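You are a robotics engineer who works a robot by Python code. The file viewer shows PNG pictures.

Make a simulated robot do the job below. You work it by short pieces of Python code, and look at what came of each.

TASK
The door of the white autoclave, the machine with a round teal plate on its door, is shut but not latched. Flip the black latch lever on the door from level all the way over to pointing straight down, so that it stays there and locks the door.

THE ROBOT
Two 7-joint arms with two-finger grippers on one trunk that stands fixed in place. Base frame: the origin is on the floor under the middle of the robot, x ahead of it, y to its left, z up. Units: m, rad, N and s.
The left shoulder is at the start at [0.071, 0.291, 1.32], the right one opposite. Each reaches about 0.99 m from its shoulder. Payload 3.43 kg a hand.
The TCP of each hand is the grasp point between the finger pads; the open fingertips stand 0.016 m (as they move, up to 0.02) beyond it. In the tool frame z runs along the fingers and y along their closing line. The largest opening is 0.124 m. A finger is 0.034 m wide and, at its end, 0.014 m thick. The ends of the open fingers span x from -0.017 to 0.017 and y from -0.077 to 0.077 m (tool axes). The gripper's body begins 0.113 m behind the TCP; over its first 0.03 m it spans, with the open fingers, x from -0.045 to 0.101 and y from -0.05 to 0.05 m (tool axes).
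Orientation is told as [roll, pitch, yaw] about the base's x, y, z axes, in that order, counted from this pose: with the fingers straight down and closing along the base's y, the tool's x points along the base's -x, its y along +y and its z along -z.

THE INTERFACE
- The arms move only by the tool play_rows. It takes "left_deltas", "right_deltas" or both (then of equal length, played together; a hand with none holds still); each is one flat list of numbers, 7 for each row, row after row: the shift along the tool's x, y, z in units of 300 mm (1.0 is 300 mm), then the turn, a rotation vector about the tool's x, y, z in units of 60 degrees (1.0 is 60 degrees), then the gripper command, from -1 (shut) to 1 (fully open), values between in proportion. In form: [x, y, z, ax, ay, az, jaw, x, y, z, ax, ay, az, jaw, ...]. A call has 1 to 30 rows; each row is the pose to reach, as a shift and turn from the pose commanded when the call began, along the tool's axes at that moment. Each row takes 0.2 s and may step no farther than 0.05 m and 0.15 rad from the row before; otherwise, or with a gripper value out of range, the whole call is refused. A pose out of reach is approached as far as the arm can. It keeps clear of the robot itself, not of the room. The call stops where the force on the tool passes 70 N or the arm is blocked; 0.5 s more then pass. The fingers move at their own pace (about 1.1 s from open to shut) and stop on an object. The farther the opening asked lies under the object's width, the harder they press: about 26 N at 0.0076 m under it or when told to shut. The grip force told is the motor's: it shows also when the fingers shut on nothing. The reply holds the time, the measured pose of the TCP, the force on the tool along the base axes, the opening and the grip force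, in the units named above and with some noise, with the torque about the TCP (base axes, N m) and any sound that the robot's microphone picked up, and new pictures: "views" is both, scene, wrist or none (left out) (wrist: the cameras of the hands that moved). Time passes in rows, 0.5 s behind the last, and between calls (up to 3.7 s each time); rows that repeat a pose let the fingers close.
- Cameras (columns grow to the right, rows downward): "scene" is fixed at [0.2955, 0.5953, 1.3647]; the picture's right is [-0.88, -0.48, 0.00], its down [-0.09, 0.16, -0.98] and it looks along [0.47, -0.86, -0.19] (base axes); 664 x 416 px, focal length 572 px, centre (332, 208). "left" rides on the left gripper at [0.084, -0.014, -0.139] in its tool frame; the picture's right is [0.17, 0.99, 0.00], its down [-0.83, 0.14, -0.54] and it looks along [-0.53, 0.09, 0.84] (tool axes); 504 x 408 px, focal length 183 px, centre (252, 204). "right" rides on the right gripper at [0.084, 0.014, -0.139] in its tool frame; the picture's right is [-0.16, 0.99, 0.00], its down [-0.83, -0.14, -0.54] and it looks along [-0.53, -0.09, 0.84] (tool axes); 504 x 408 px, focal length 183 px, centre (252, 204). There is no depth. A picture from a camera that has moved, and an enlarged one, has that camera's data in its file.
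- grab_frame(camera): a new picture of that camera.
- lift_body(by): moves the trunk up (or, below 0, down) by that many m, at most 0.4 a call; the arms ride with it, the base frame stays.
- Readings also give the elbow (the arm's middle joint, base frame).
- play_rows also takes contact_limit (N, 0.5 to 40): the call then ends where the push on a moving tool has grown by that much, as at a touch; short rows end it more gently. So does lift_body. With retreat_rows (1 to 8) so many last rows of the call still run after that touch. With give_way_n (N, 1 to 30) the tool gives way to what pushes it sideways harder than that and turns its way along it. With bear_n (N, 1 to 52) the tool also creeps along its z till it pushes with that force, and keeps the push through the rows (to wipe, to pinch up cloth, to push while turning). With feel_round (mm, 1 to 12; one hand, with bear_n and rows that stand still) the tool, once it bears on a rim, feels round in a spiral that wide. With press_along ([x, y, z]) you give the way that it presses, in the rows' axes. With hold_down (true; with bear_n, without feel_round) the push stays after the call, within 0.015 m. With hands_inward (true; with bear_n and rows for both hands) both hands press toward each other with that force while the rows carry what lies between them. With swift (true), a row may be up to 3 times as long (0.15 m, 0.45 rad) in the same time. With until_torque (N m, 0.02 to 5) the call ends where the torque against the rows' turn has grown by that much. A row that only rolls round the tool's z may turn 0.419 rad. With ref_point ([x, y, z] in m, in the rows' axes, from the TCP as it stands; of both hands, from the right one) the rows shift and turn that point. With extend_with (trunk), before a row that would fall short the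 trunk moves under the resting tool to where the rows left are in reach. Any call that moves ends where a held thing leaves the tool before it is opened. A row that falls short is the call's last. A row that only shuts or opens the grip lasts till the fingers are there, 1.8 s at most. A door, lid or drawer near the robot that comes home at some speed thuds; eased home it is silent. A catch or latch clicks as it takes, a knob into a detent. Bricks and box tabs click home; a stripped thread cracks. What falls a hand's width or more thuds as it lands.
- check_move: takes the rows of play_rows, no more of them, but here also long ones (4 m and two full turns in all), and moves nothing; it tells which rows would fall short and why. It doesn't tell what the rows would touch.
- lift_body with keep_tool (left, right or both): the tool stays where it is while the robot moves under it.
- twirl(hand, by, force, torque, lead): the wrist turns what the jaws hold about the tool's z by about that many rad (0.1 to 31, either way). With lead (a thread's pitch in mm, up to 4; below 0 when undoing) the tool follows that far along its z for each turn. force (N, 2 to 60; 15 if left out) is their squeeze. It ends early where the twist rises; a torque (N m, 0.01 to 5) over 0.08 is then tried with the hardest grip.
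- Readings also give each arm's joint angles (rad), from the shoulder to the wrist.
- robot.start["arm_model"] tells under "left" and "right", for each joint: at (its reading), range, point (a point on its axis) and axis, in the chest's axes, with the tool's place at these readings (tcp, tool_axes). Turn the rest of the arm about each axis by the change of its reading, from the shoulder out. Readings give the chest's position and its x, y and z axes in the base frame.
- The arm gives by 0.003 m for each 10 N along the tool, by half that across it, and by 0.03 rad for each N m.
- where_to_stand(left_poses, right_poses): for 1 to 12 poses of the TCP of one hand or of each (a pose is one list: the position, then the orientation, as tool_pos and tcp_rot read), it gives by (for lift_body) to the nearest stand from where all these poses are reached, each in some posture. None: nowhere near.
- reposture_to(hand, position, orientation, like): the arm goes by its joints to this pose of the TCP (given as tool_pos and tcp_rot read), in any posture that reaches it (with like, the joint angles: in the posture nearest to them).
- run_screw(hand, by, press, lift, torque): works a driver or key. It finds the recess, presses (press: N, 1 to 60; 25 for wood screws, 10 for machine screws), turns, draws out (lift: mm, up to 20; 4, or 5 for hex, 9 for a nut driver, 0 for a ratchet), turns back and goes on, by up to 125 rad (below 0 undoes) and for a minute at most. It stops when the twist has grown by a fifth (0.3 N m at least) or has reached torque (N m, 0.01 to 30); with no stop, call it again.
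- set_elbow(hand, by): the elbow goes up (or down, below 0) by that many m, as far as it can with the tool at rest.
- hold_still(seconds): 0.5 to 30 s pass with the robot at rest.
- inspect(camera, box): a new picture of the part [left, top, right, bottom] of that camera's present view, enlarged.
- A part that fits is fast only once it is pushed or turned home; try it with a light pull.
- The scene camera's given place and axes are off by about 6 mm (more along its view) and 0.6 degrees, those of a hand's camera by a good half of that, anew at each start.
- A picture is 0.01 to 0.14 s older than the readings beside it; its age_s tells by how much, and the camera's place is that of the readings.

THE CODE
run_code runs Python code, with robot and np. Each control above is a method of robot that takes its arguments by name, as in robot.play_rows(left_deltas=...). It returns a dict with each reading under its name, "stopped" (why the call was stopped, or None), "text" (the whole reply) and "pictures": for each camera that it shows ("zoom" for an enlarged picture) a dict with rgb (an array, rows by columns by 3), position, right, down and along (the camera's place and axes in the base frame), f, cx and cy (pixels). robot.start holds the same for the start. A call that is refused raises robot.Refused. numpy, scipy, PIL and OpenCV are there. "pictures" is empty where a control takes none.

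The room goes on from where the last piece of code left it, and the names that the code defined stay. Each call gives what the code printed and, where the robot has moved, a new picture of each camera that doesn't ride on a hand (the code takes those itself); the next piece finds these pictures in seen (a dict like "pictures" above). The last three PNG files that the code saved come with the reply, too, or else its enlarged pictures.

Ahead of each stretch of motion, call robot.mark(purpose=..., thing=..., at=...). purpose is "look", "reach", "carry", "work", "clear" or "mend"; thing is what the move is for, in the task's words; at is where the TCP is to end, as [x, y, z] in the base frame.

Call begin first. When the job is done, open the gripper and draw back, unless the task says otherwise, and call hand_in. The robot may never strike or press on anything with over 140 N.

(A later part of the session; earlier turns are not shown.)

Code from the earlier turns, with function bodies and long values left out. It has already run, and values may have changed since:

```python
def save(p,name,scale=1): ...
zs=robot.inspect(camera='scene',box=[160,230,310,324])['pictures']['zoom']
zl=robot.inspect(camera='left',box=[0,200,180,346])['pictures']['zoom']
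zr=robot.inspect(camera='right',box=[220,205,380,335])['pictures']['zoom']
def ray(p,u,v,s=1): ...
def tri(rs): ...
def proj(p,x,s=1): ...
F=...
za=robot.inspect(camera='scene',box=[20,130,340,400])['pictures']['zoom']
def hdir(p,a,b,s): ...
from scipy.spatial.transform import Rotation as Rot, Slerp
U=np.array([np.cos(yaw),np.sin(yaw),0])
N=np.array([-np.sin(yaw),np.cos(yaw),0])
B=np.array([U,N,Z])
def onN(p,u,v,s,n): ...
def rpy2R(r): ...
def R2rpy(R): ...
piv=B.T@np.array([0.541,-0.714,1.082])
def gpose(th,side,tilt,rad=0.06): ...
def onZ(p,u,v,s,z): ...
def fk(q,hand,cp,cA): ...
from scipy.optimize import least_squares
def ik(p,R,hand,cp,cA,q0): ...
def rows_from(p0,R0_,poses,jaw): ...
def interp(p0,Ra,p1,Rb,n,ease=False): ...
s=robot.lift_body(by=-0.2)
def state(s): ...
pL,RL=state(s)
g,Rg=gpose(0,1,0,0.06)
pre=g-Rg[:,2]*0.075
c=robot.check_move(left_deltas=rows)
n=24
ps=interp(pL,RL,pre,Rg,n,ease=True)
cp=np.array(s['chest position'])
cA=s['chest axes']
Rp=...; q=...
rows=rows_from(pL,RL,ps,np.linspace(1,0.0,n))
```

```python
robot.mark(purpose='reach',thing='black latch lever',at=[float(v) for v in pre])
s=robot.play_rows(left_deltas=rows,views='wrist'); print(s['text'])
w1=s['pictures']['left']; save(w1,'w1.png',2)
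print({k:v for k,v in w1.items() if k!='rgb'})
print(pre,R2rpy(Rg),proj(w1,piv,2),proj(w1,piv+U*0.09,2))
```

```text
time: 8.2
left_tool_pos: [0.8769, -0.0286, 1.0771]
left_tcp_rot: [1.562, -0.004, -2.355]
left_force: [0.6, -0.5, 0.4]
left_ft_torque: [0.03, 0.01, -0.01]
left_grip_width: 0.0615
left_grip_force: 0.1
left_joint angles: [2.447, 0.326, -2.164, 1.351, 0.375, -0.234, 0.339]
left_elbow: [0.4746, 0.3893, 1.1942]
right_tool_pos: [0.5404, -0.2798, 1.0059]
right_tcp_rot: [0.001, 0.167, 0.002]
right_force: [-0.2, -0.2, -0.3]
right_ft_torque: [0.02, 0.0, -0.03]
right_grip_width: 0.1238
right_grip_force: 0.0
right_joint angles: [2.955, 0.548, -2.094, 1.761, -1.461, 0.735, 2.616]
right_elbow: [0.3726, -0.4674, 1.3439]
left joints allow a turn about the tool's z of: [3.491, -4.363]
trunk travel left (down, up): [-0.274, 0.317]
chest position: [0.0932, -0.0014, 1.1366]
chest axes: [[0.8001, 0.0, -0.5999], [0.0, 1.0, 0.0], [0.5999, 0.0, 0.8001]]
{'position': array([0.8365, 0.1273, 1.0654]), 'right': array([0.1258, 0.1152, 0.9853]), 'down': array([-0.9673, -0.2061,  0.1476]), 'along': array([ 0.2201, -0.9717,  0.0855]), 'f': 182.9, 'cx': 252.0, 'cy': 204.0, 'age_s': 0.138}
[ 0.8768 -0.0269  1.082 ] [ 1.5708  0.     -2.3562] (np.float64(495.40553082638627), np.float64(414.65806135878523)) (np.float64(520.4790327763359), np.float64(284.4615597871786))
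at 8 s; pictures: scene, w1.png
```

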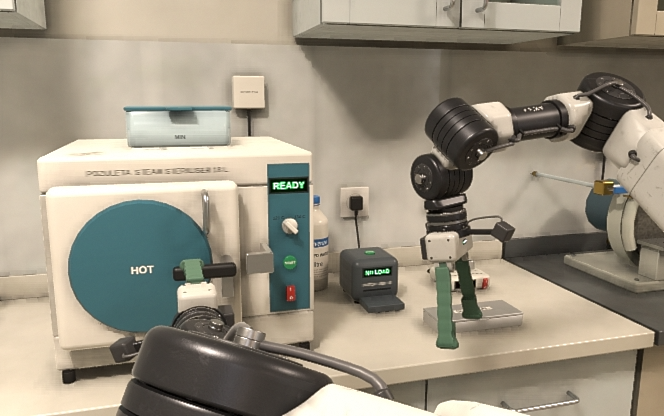

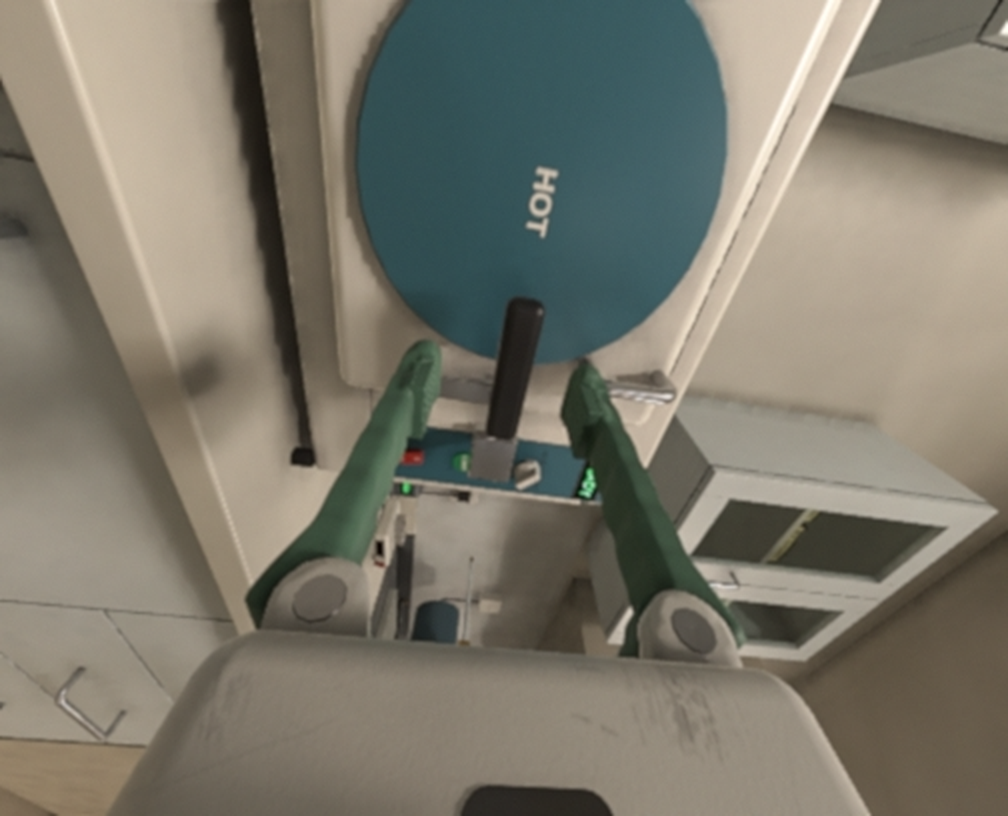

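```python
zw=robot.inspect(camera='left',box=[187,140,323,250])['pictures']['zoom']; save(zw,'zw.png',2)
r2=robot.grab_frame(camera='right')['pictures']['right']; save(r2,'r2.png',2)
zs2=robot.inspect(camera='scene',box=[160,230,310,324])['pictures']['zoom']; save(zs2,'zs2.png',1.5)
for p in (zw,r2): print({k:v for k,v in p.items() if k!='rgb'})
print(proj(r2,piv,2))
```

```text
{'position': array([0.8365, 0.1273, 1.0654]), 'right': array([0.1258, 0.1152, 0.9853]), 'down': array([-0.9673, -0.2061,  0.1476]), 'along': array([ 0.2201, -0.9717,  0.0855]), 'f': 677.8, 'cx': 240.9, 'cy': 237.4, 'age_s': 0.138}
{'position': array([ 0.4792, -0.2664,  1.155 ]), 'right': array([ 0.1614,  0.9865, -0.0265]), 'down': array([ 0.9084, -0.1381,  0.3945]), 'along': array([ 0.3855, -0.0877, -0.9185]), 'f': 182.9, 'cx': 252.0, 'cy': 204.0, 'age_s': 0.134}
(np.float64(866.6265216509614), np.float64(964.3958450210067))
at 8 s; pictures: zw.png, r2.png, zs2.png
```

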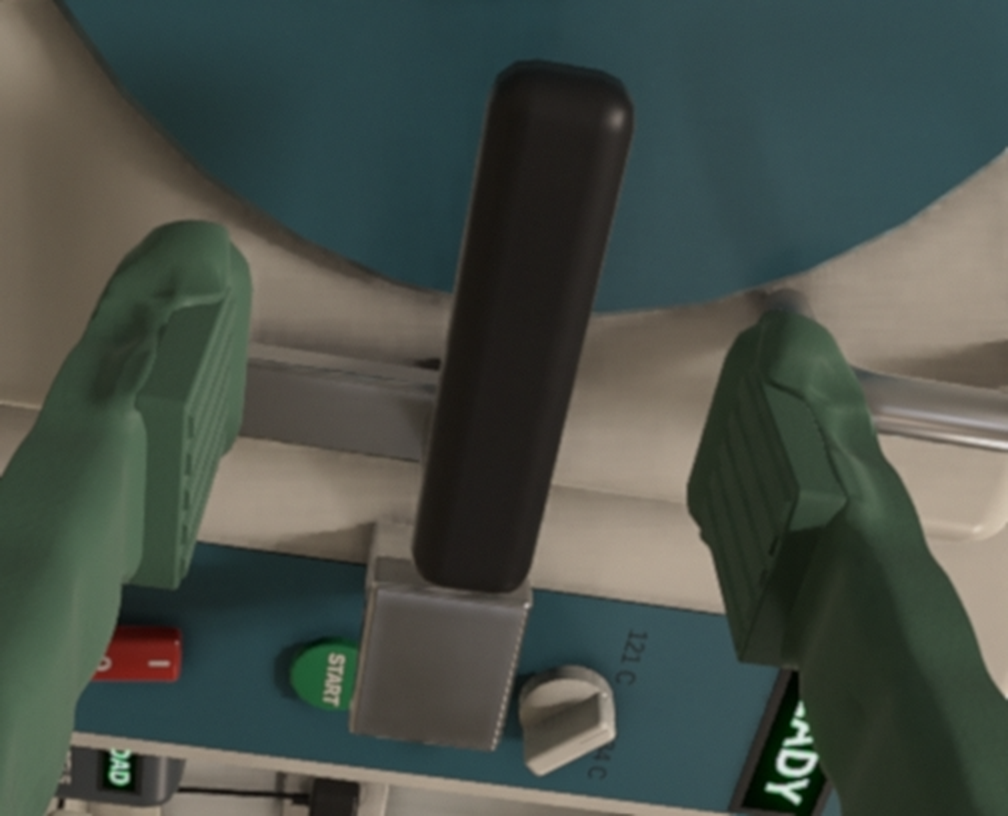

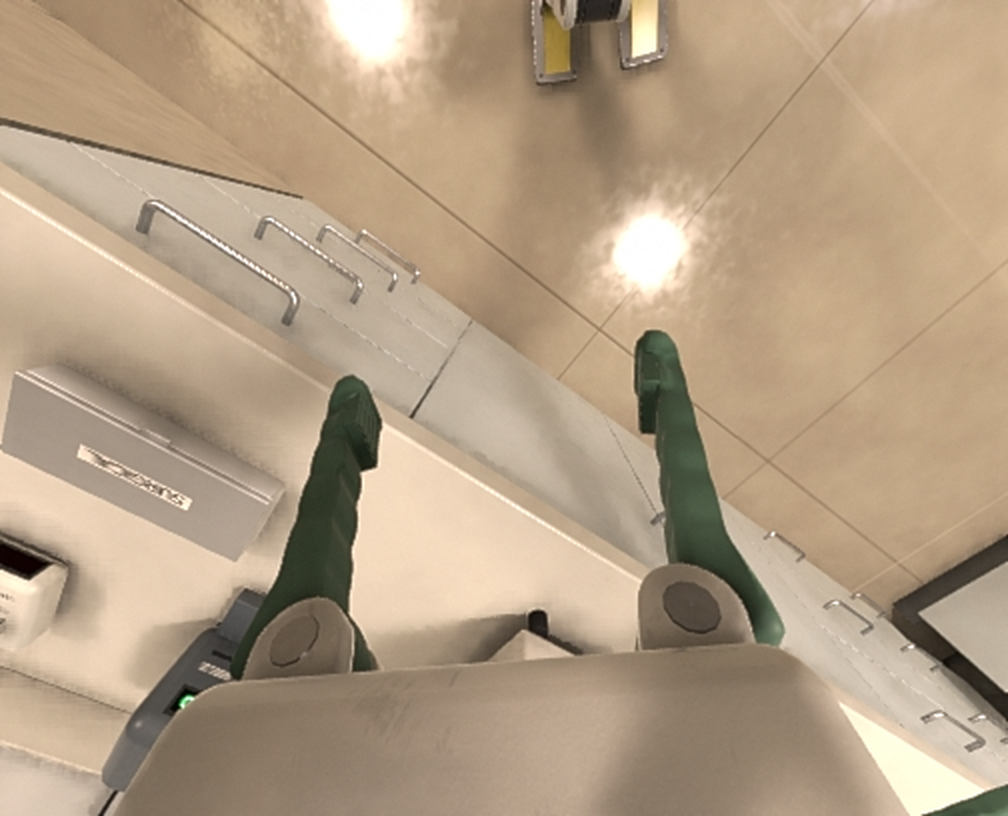

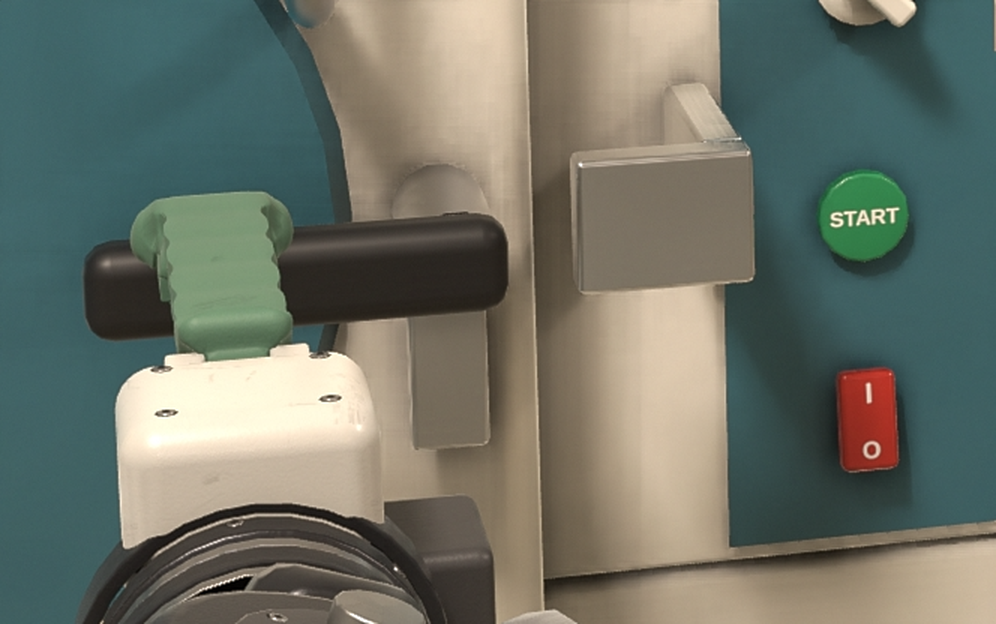

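```python
W={'keep_BR':(352,733),'keep_TR':(494,748),'keep_TL':(528,601),'start':(336,679)}
offs=[]
for k,uv in W.items():
    a,b,c=F[k]
    x,e=tri([ray(zl,*b,2),ray(zr,*c,2),ray(zw,*uv,2)])
    o=np.array(proj(zs,x,1.5))-a; offs.append(o)
    print(k,B@x,e,'scene offset',o)
off=np.mean(offs,0)
def rs_(u,v): return ray(zs,u+off[0],v+off[1],1.5)
x,e=tri([rs_(92,295),ray(zw,560,112,2)]);print('free end front',B@x,e)
x,e=tri([rs_(503,265),ray(zw,470,588,2)]);print('pivot end front',B@x,e)
x,e=tri([ray(zr,690,393,2),ray(zw,470,588,2)]);print('pivot end front r',B@x,e)
x,e=tri([rs_(85,285),ray(zw,565,63,2)]);print('free end back',B@x,e)
for nm,uv in dict(L=(85,290),R=(507,260),T=(300,228),Bo=(300,326)).items(): print(nm,onN(zs,*(np.array(uv)+off),1.5,-0.716))
print('hub',[onN(zs,*(np.array(uv)+off),1.5,-0.765) for uv in [(392,205),(484,200),(437,162)]])
print('tongue',[onN(zs,*(np.array(uv)+off),1.5,-0.751) for uv in [(415,447),(490,443)]])
x,e=tri([ray(za,438+off[0]*880.5*2/2529.1/1.5,431+off[1]*880.5*2/2529.1/1.5,2),ray(w1,541,202,2)]);print('HOT',B@x,e)
print('finger',onN(zs,212+off[0],200+off[1],1.5,-0.652), B@np.array(s['left_tool_pos']))
```

```text
keep_BR [ 0.4608 -0.7331  1.0692] [0.0029, 0.0024, 0.0022] scene offset [0.4397 6.7825]
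keep_TR [ 0.4616 -0.7339  1.1026] [0.0032, 0.0026, 0.0021] scene offset [-2.9457 14.721 ]
keep_TL [ 0.5047 -0.7339  1.1024] [0.0024, 0.0018, 0.0019] scene offset [ 4.3882 19.9633]
start [ 0.4168 -0.7996  1.0637] [0.0028, 0.0021, 0.0024] scene offset [ 1.9828 10.2743]
free end front [ 0.625  -0.6964  1.0875] [0.0032, 0.0032]
pivot end front [ 0.5294 -0.7023  1.0874] [0.0006, 0.0006]
pivot end front r [ 0.5268 -0.7079  1.0897] [0.0015, 0.0015]
free end back [ 0.6276 -0.7092  1.0872] [0.0018, 0.0018]
L [ 0.6291 -0.716   1.085 ]
R [ 0.5265 -0.716   1.0839]
T [ 0.5771 -0.716   1.0964]
Bo [ 0.5781 -0.716   1.0712]
hub [array([ 0.5505, -0.765 ,  1.0865]), array([ 0.5266, -0.765 ,  1.086 ]), array([ 0.5385, -0.765 ,  1.0973])]
tongue [array([ 0.5481, -0.751 ,  1.0245]), array([ 0.5286, -0.751 ,  1.0237])]
HOT [ 0.6743 -0.7415  1.0874] [0.0027, 0.0027]
finger [ 0.6002 -0.652   1.1232] [ 0.5998 -0.6403  1.0771]
at 8 s; pictures: none, as the robot has not moved
```

```python
pL,RL=state(s)
Rl0=rpy2R(robot.start['left_tcp_rot'])
obs=[]
def add(k,cam,p,uv,sc_,sig=1.5): obs.append((k,cam,p,uv,sc_,sig))
for k,(a,b,c) in F.items():
    add(k,0,zs,a,1.5,3);add(k,1,zl,b,2,2);add(k,2,zr,c,2,2)
for k,uv in W.items(): add(k,1,zw,uv,2,3)
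add('free',0,zs,(95,297),1.5,6);add('free',1,zw,(564,112),2,8)
add('pend',0,zs,(498,266),1.5,6);add('pend',1,zw,(470,588),2,5)
add('HOT',0,za,(438,431),2,2);add('HOT',1,w1,(541,203),2,2)
add('footR',0,za,(938,682),2,4);add('footR',1,zl,(675,65),2,5);add('footR',2,zr,(267,88),2,5);add('footR',1,w1,(296,457),2,3)
add('ready',0,za,(889,171),2,2);add('ready',1,zl,(182,645),2,5);add('ready',2,zr,(376,696),2,5)
keys=sorted(set(o[0] for o in obs))
X0=np.array([tri([ray(o[2],*o[3],o[4]) for o in obs if o[0]==k])[0] for k in keys])
def cam_adj(p,e):
    M=np.array([p['right'],p['down'],p['along']]).T
    M2=M@Rot.from_rotvec(e[3:]).as_matrix()
    return dict(position=np.array(p['position'])+M@e[:3],right=M2[:,0],down=M2[:,1],along=M2[:,2],f=p['f'],cx=p['cx'],cy=p['cy'])
pads=[((177,588),(742,660)),((189,402),(792,529))]
def res(v):
    E=v[:18].reshape(3,6); X=v[18:18+3*len(keys)].reshape(-1,3); Q=v[18+3*len(keys):].reshape(-1,3)
    r_=[]
    for k,c,p,uv,sc_,sig in obs:
        r_+=list((np.array(proj(cam_adj(p,E[c]),X[keys.index(k)],sc_))-uv)/sig)
    for (a,b),q_ in zip(pads,Q):
        for uv,sg in ((a,-1),(b,1)):
            r_+=list((np.array(proj(cam_adj(zw,E[1]),pL+RL@(q_*[1,sg,1]),2))-uv)/4)
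        r_.append((q_[1]-0.031)/0.003)
    for c,f_ in enumerate((1,0.55,0.55)):
        r_+=list(E[c,:3]/(0.004*f_))+list(E[c,3:]/(0.007*f_))
    return np.array(r_)
v0=np.r_[np.zeros(18),X0.ravel(),[0.01,0.031,-0.02,0.012,0.031,-0.01]]
so=least_squares(res,v0,x_scale=0.003); E=so.x[:18].reshape(3,6); print(so.cost,E)
X=so.x[18:18+3*len(keys)].reshape(-1,3)
for k,x in zip(keys,X): print(k,B@x)
print(so.x[-6:], so.fun[-28:-18])
zsA=cam_adj(zs,E[0])
for nm,uv in dict(L=(85,290),R=(507,260),T=(300,228),Bo=(300,326)).items(): print(nm,onN(zsA,*uv,1.5,-0.71))
print('hub',[onN(zsA,*uv,1.5,-0.76) for uv in [(392,205),(484,200),(437,162)]])
print('tongue',[onN(zsA,*uv,1.5,-0.748) for uv in [(415,447),(490,443)]])
```

```text
36.29453671809549 [[-0.0005  0.0027  0.0046  0.0007  0.0005 -0.0074]
 [-0.0007 -0.0011 -0.0044  0.0012 -0.0023 -0.0047]
 [ 0.0003 -0.0001 -0.001  -0.0014 -0.0001 -0.0011]]
HOT [ 0.6747 -0.7471  1.0855]
footR [ 0.3878 -0.8058  0.8818]
free [ 0.6239 -0.7021  1.0858]
keep_BR [ 0.4598 -0.7342  1.0694]
keep_TL [ 0.5043 -0.7355  1.1034]
keep_TR [ 0.4605 -0.7348  1.1036]
panel_BL [ 0.4541 -0.8073  0.9683]
pend [ 0.5289 -0.7048  1.0866]
ready [ 0.4163 -0.8065  1.2086]
red [ 0.4155 -0.7974  1.0054]
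start [ 0.416  -0.8012  1.0641]
[-0.0093  0.0317 -0.024   0.0111  0.0321 -0.0227] [ 0.1395 -0.5949 -0.0612  0.6297  0.2455 -0.5973  4.6038  0.7369 -4.776
  0.357 ]
L [ 0.6274 -0.71    1.0864]
R [ 0.526  -0.71    1.0862]
T [ 0.5761 -0.71    1.0981]
Bo [ 0.5769 -0.71    1.0732]
hub [array([ 0.5497, -0.76  ,  1.0883]), array([ 0.526 , -0.76  ,  1.0879]), array([ 0.5378, -0.76  ,  1.099 ])]
tongue [array([ 0.5466, -0.748 ,  1.0262]), array([ 0.5273, -0.748 ,  1.0255])]
at 8 s; pictures: none, as the robot has not moved
```

```python
piv=B.T@np.array([0.538,-0.709,1.086])
g,Rg=gpose(0,1,0,0.062)
ps=interp(pL,RL,g,Rg,6,ease=True)
robot.mark(purpose='reach',thing='black latch lever',at=[float(v) for v in g])
s=robot.play_rows(left_deltas=rows_from(pL,RL,ps,np.linspace(0,-0.25,6)),views='wrist'); print(s['text'])
print(B@np.array(s['left_tool_pos']))
zw2=robot.inspect(camera='left',box=[162,110,342,280])['pictures']['zoom']; save(zw2,'zw2.png',2)
zs3=robot.inspect(camera='scene',box=[160,230,310,324])['pictures']['zoom']; save(zs3,'zs3.png',1.5)
for k in ('free','pend','keep_TL','keep_TR'): print(k,proj(cam_adj(zw2,E[1]),X[keys.index(k)],2))
```

```text
time: 9.8
left_tool_pos: [0.9255, -0.0762, 1.0895]
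left_tcp_rot: [1.571, 0.002, -2.363]
left_force: [-0.6, -1.4, 0.7]
left_ft_torque: [-0.05, -0.02, 0.01]
left_grip_width: 0.0467
left_grip_force: 0.0
left_joint angles: [2.37, 0.148, -2.096, 1.018, 0.318, -0.099, 0.393]
left_elbow: [0.4898, 0.321, 1.1683]
right_tool_pos: [0.5403, -0.2798, 1.0059]
right_tcp_rot: [0.001, 0.167, 0.002]
right_force: [0.9, -0.2, 0.1]
right_ft_torque: [0.01, 0.03, -0.01]
right_grip_width: 0.1238
right_grip_force: 0.0
right_joint angles: [2.955, 0.548, -2.094, 1.761, -1.461, 0.735, 2.616]
right_elbow: [0.3726, -0.4674, 1.3439]
left joints allow a turn about the tool's z of: [3.665, -4.712]
trunk travel left (down, up): [-0.274, 0.317]
chest position: [0.093, -0.0015, 1.1366]
chest axes: [[0.8001, 0.0001, -0.5998], [0.0, 1.0, 0.0001], [0.5998, -0.0001, 0.8001]]
[ 0.6005 -0.7083  1.0895]
free (np.float64(523.6521075964681), np.float64(339.5124796362768))
pend (np.float64(452.92059970313187), np.float64(704.9633139924347))
keep_TL (np.float64(507.0604354065989), np.float64(684.6080885611204))
keep_TR (np.float64(483.085578712198), np.float64(785.5824932787766))
at 10 s; pictures: scene, zw2.png, zs3.png
```

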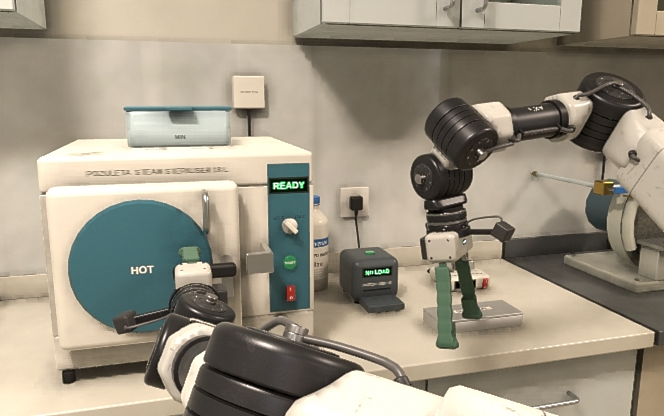

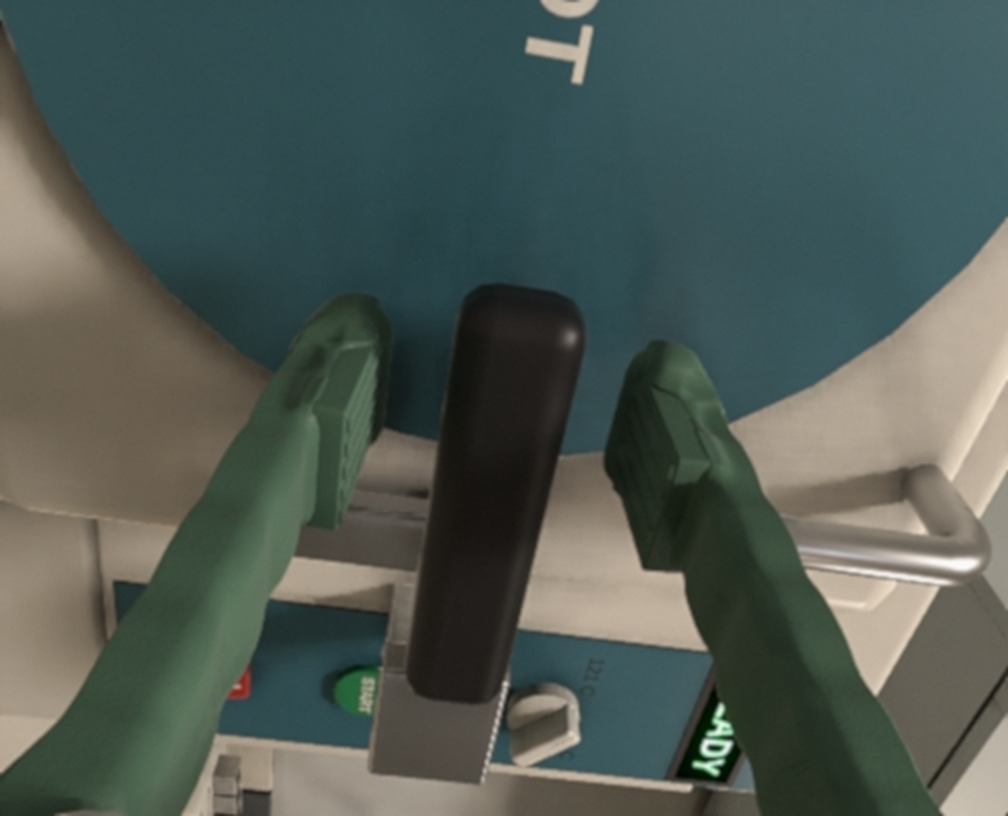

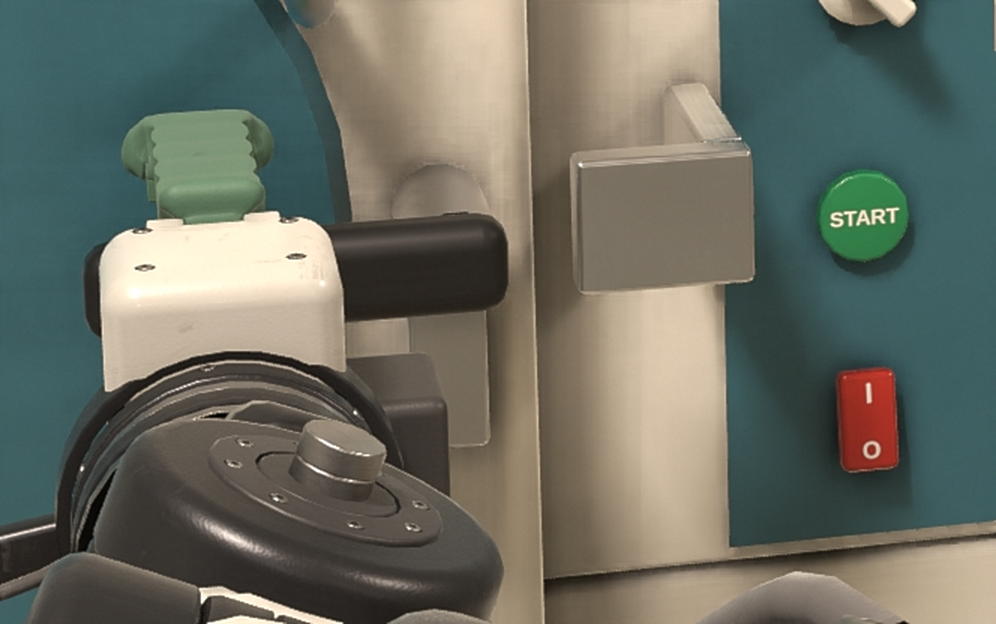

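```python
s=robot.play_rows(left_deltas=[0,-0.001/0.3,0,0,0,0,-1])
def brief(s):
    p,R=state(s)
    print('t',s['time'],'stop',s['stopped'],'UNZ',B@p,'ang',round(np.degrees(np.arctan2(-R[2,0],R[:,0]@U)),1),'F',B@np.array(s['left_force']),'T',B@np.array(s['left_ft_torque']),'w',s['left_grip_width'],s['left_grip_force'])
    for ln in s['text'].split('\n'):
        if not ln.startswith(('time','left_','right_','chest','trunk','left joints')): print('  >',ln)
brief(s)
pL,RL=state(s)
piv=B.T@np.array([0.538,(B@pL)[1],1.0875])
def arc(p,R,ths): 
    return [(piv+Rot.from_rotvec(N*t).apply(p-piv),Rot.from_rotvec(N*t).as_matrix()@R) for t in ths]
if 0.015<s['left_grip_width']<0.03 and np.linalg.norm(s['left_force'])<15:
    robot.mark(purpose='work',thing='black latch lever',at=[float(v) for v in arc(pL,RL,[np.pi/2])[0][0]])
    ps=arc(pL,RL,np.radians(np.linspace(5,50,10)))
    s=robot.play_rows(left_deltas=rows_from(pL,RL,ps,-1),contact_limit=30,views='wrist'); brief(s)
    zw3=robot.inspect(camera='left',box=[162,110,342,280])['pictures']['zoom']; save(zw3,'zw3.png',2)
    zs4=robot.inspect(camera='scene',box=[160,230,310,324])['pictures']['zoom']; save(zs4,'zs4.png',1.5)
```

```text
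t 10.6 stop None UNZ [ 0.5999 -0.7077  1.0873] ang 0.0 F [ 0.1414 -0.2828  0.7   ] T [0.0141 0.0141 0.01  ] w 0.0238 25.9
t 13.2 stop None UNZ [ 0.5785 -0.708   1.0409] ang 49.8 F [1.7678 0.0707 1.8   ] T [0.0212 0.0212 0.03  ] w 0.0235 26.3
at 13 s; pictures: scene, zw3.png, zs4.png
```

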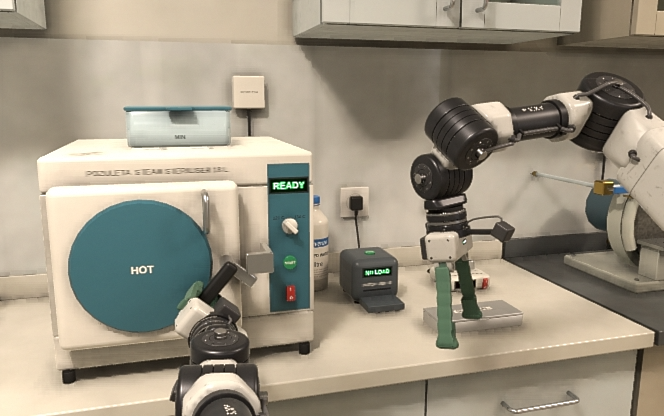

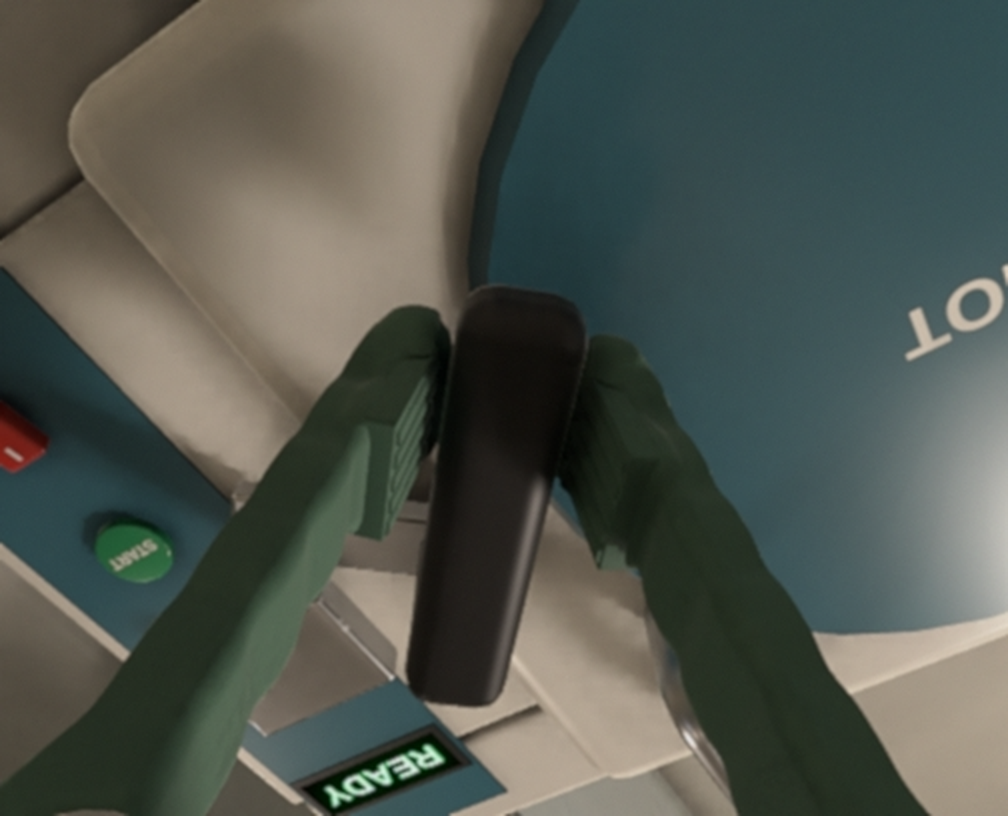

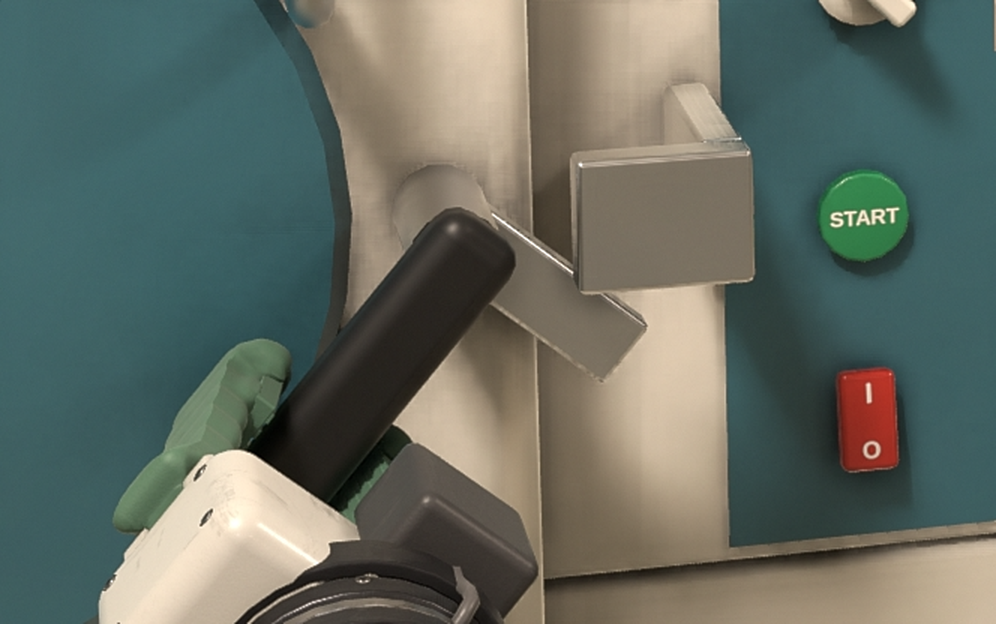

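```python
pL,RL=state(s)
ps=arc(pL,RL,np.radians([5,10,15,20,25,30,34,37,39.5,41]))
s=robot.play_rows(left_deltas=rows_from(pL,RL,ps,-1),contact_limit=20,views='wrist'); brief(s)
zw4=robot.inspect(camera='left',box=[162,110,342,280])['pictures']['zoom']; save(zw4,'zw4.png',2)
zs5=robot.inspect(camera='scene',box=[160,230,310,324])['pictures']['zoom']; save(zs5,'zs5.png',1.5)
```

```text
t 15.6 stop None UNZ [ 0.5386 -0.708   1.0263] ang 90.2 F [2.6163 0.0707 4.    ] T [ 0.099  -0.3677  0.01  ] w 0.0235 25.9
at 16 s; pictures: scene, zw4.png, zs5.png
```

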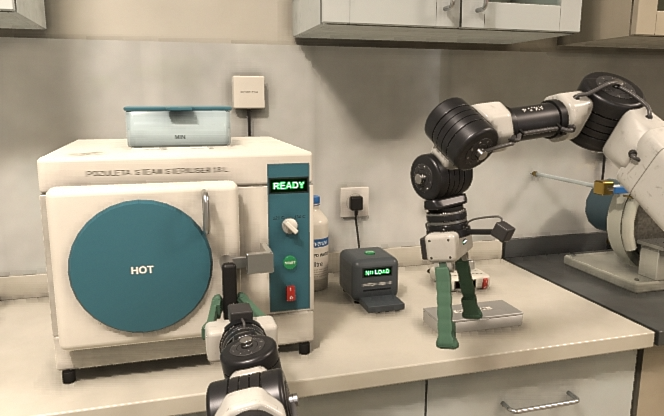

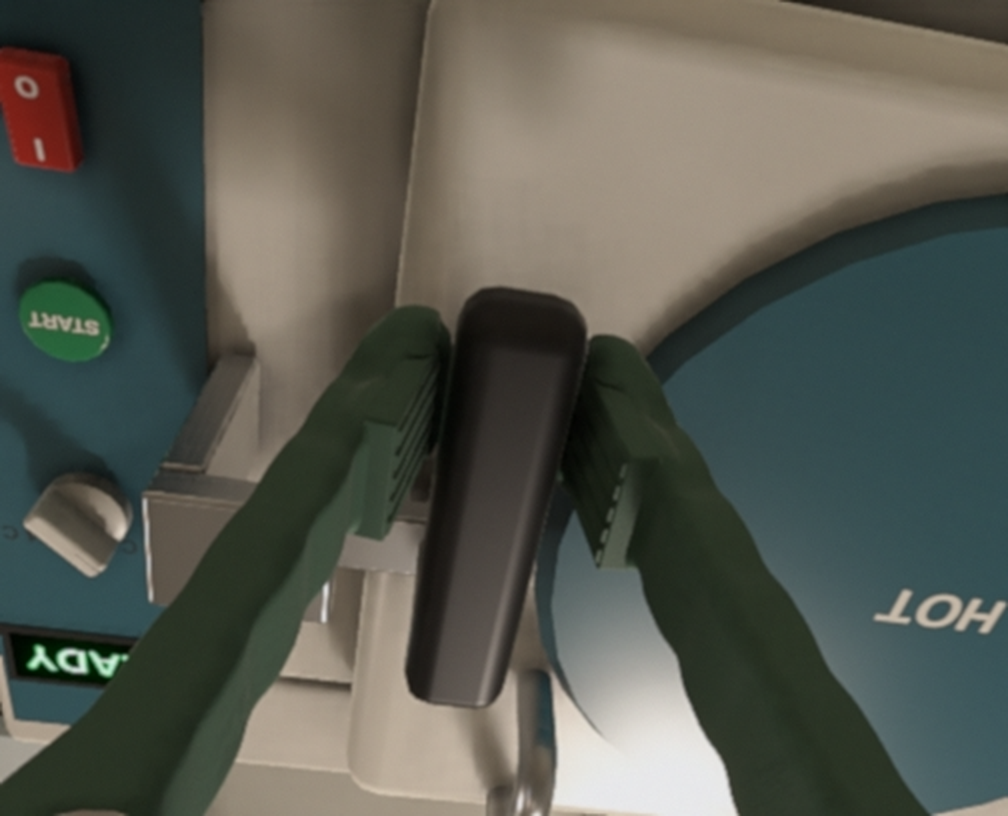

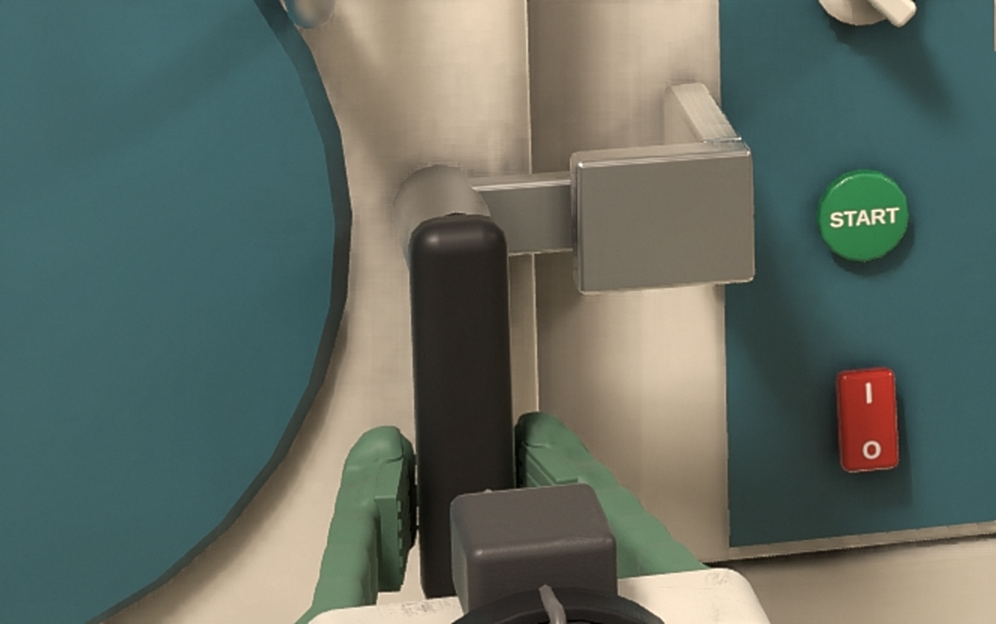

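```python
pL,RL=state(s)
back=pL+N*0.13
ps=[(pL,RL)]+interp(pL,RL,back,RL,6,ease=True)
rows=rows_from(pL,RL,ps,[-0.2,0,0.25,0.5,0.75,1,1])
c=robot.check_move(left_deltas=rows);print(c['text'])
if 'every row' in c['text']:
    robot.mark(purpose='clear',thing='black latch lever',at=[float(v) for v in back])
    s=robot.play_rows(left_deltas=rows,views='wrist'); brief(s)
    save(s['pictures']['left'],'w5.png',2)
    zs6=robot.inspect(camera='scene',box=[150,230,320,340])['pictures']['zoom']; save(zs6,'zs6.png',1.5)
```

```text
every row is in reach
t 18.8 stop None UNZ [ 0.5381 -0.5763  1.0251] ang 90.7 F [ 0.     -0.4243  1.    ] T [-0.0212 -0.0071  0.    ] w 0.124 0.0
at 19 s; pictures: scene, w5.png, zs6.png
```

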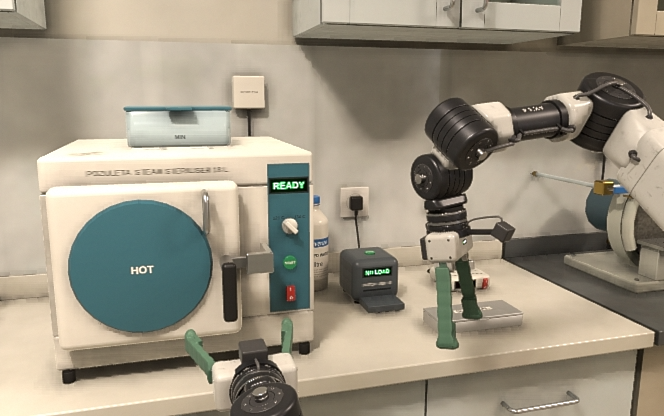

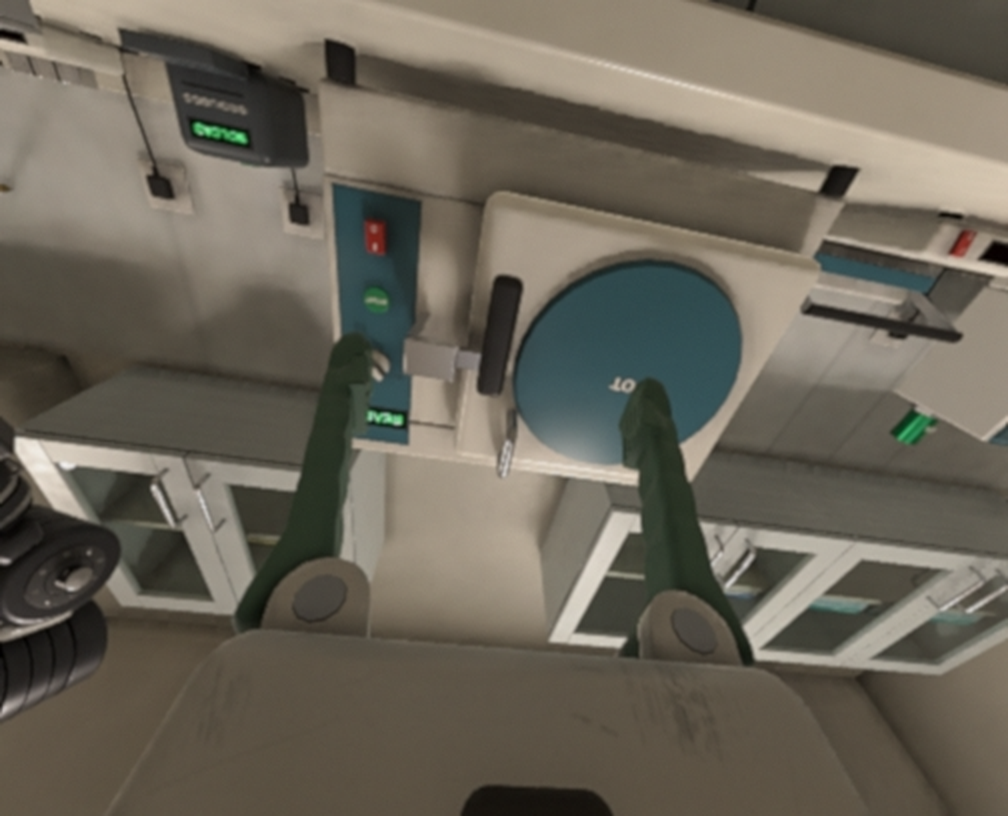

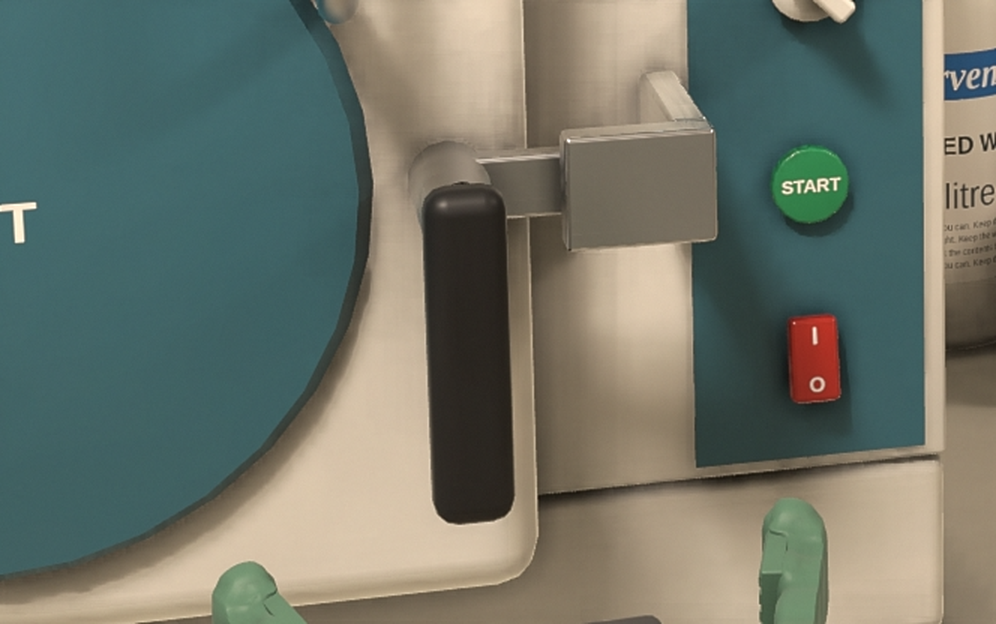

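Request:
hand_in()

```text
Handed in.
```

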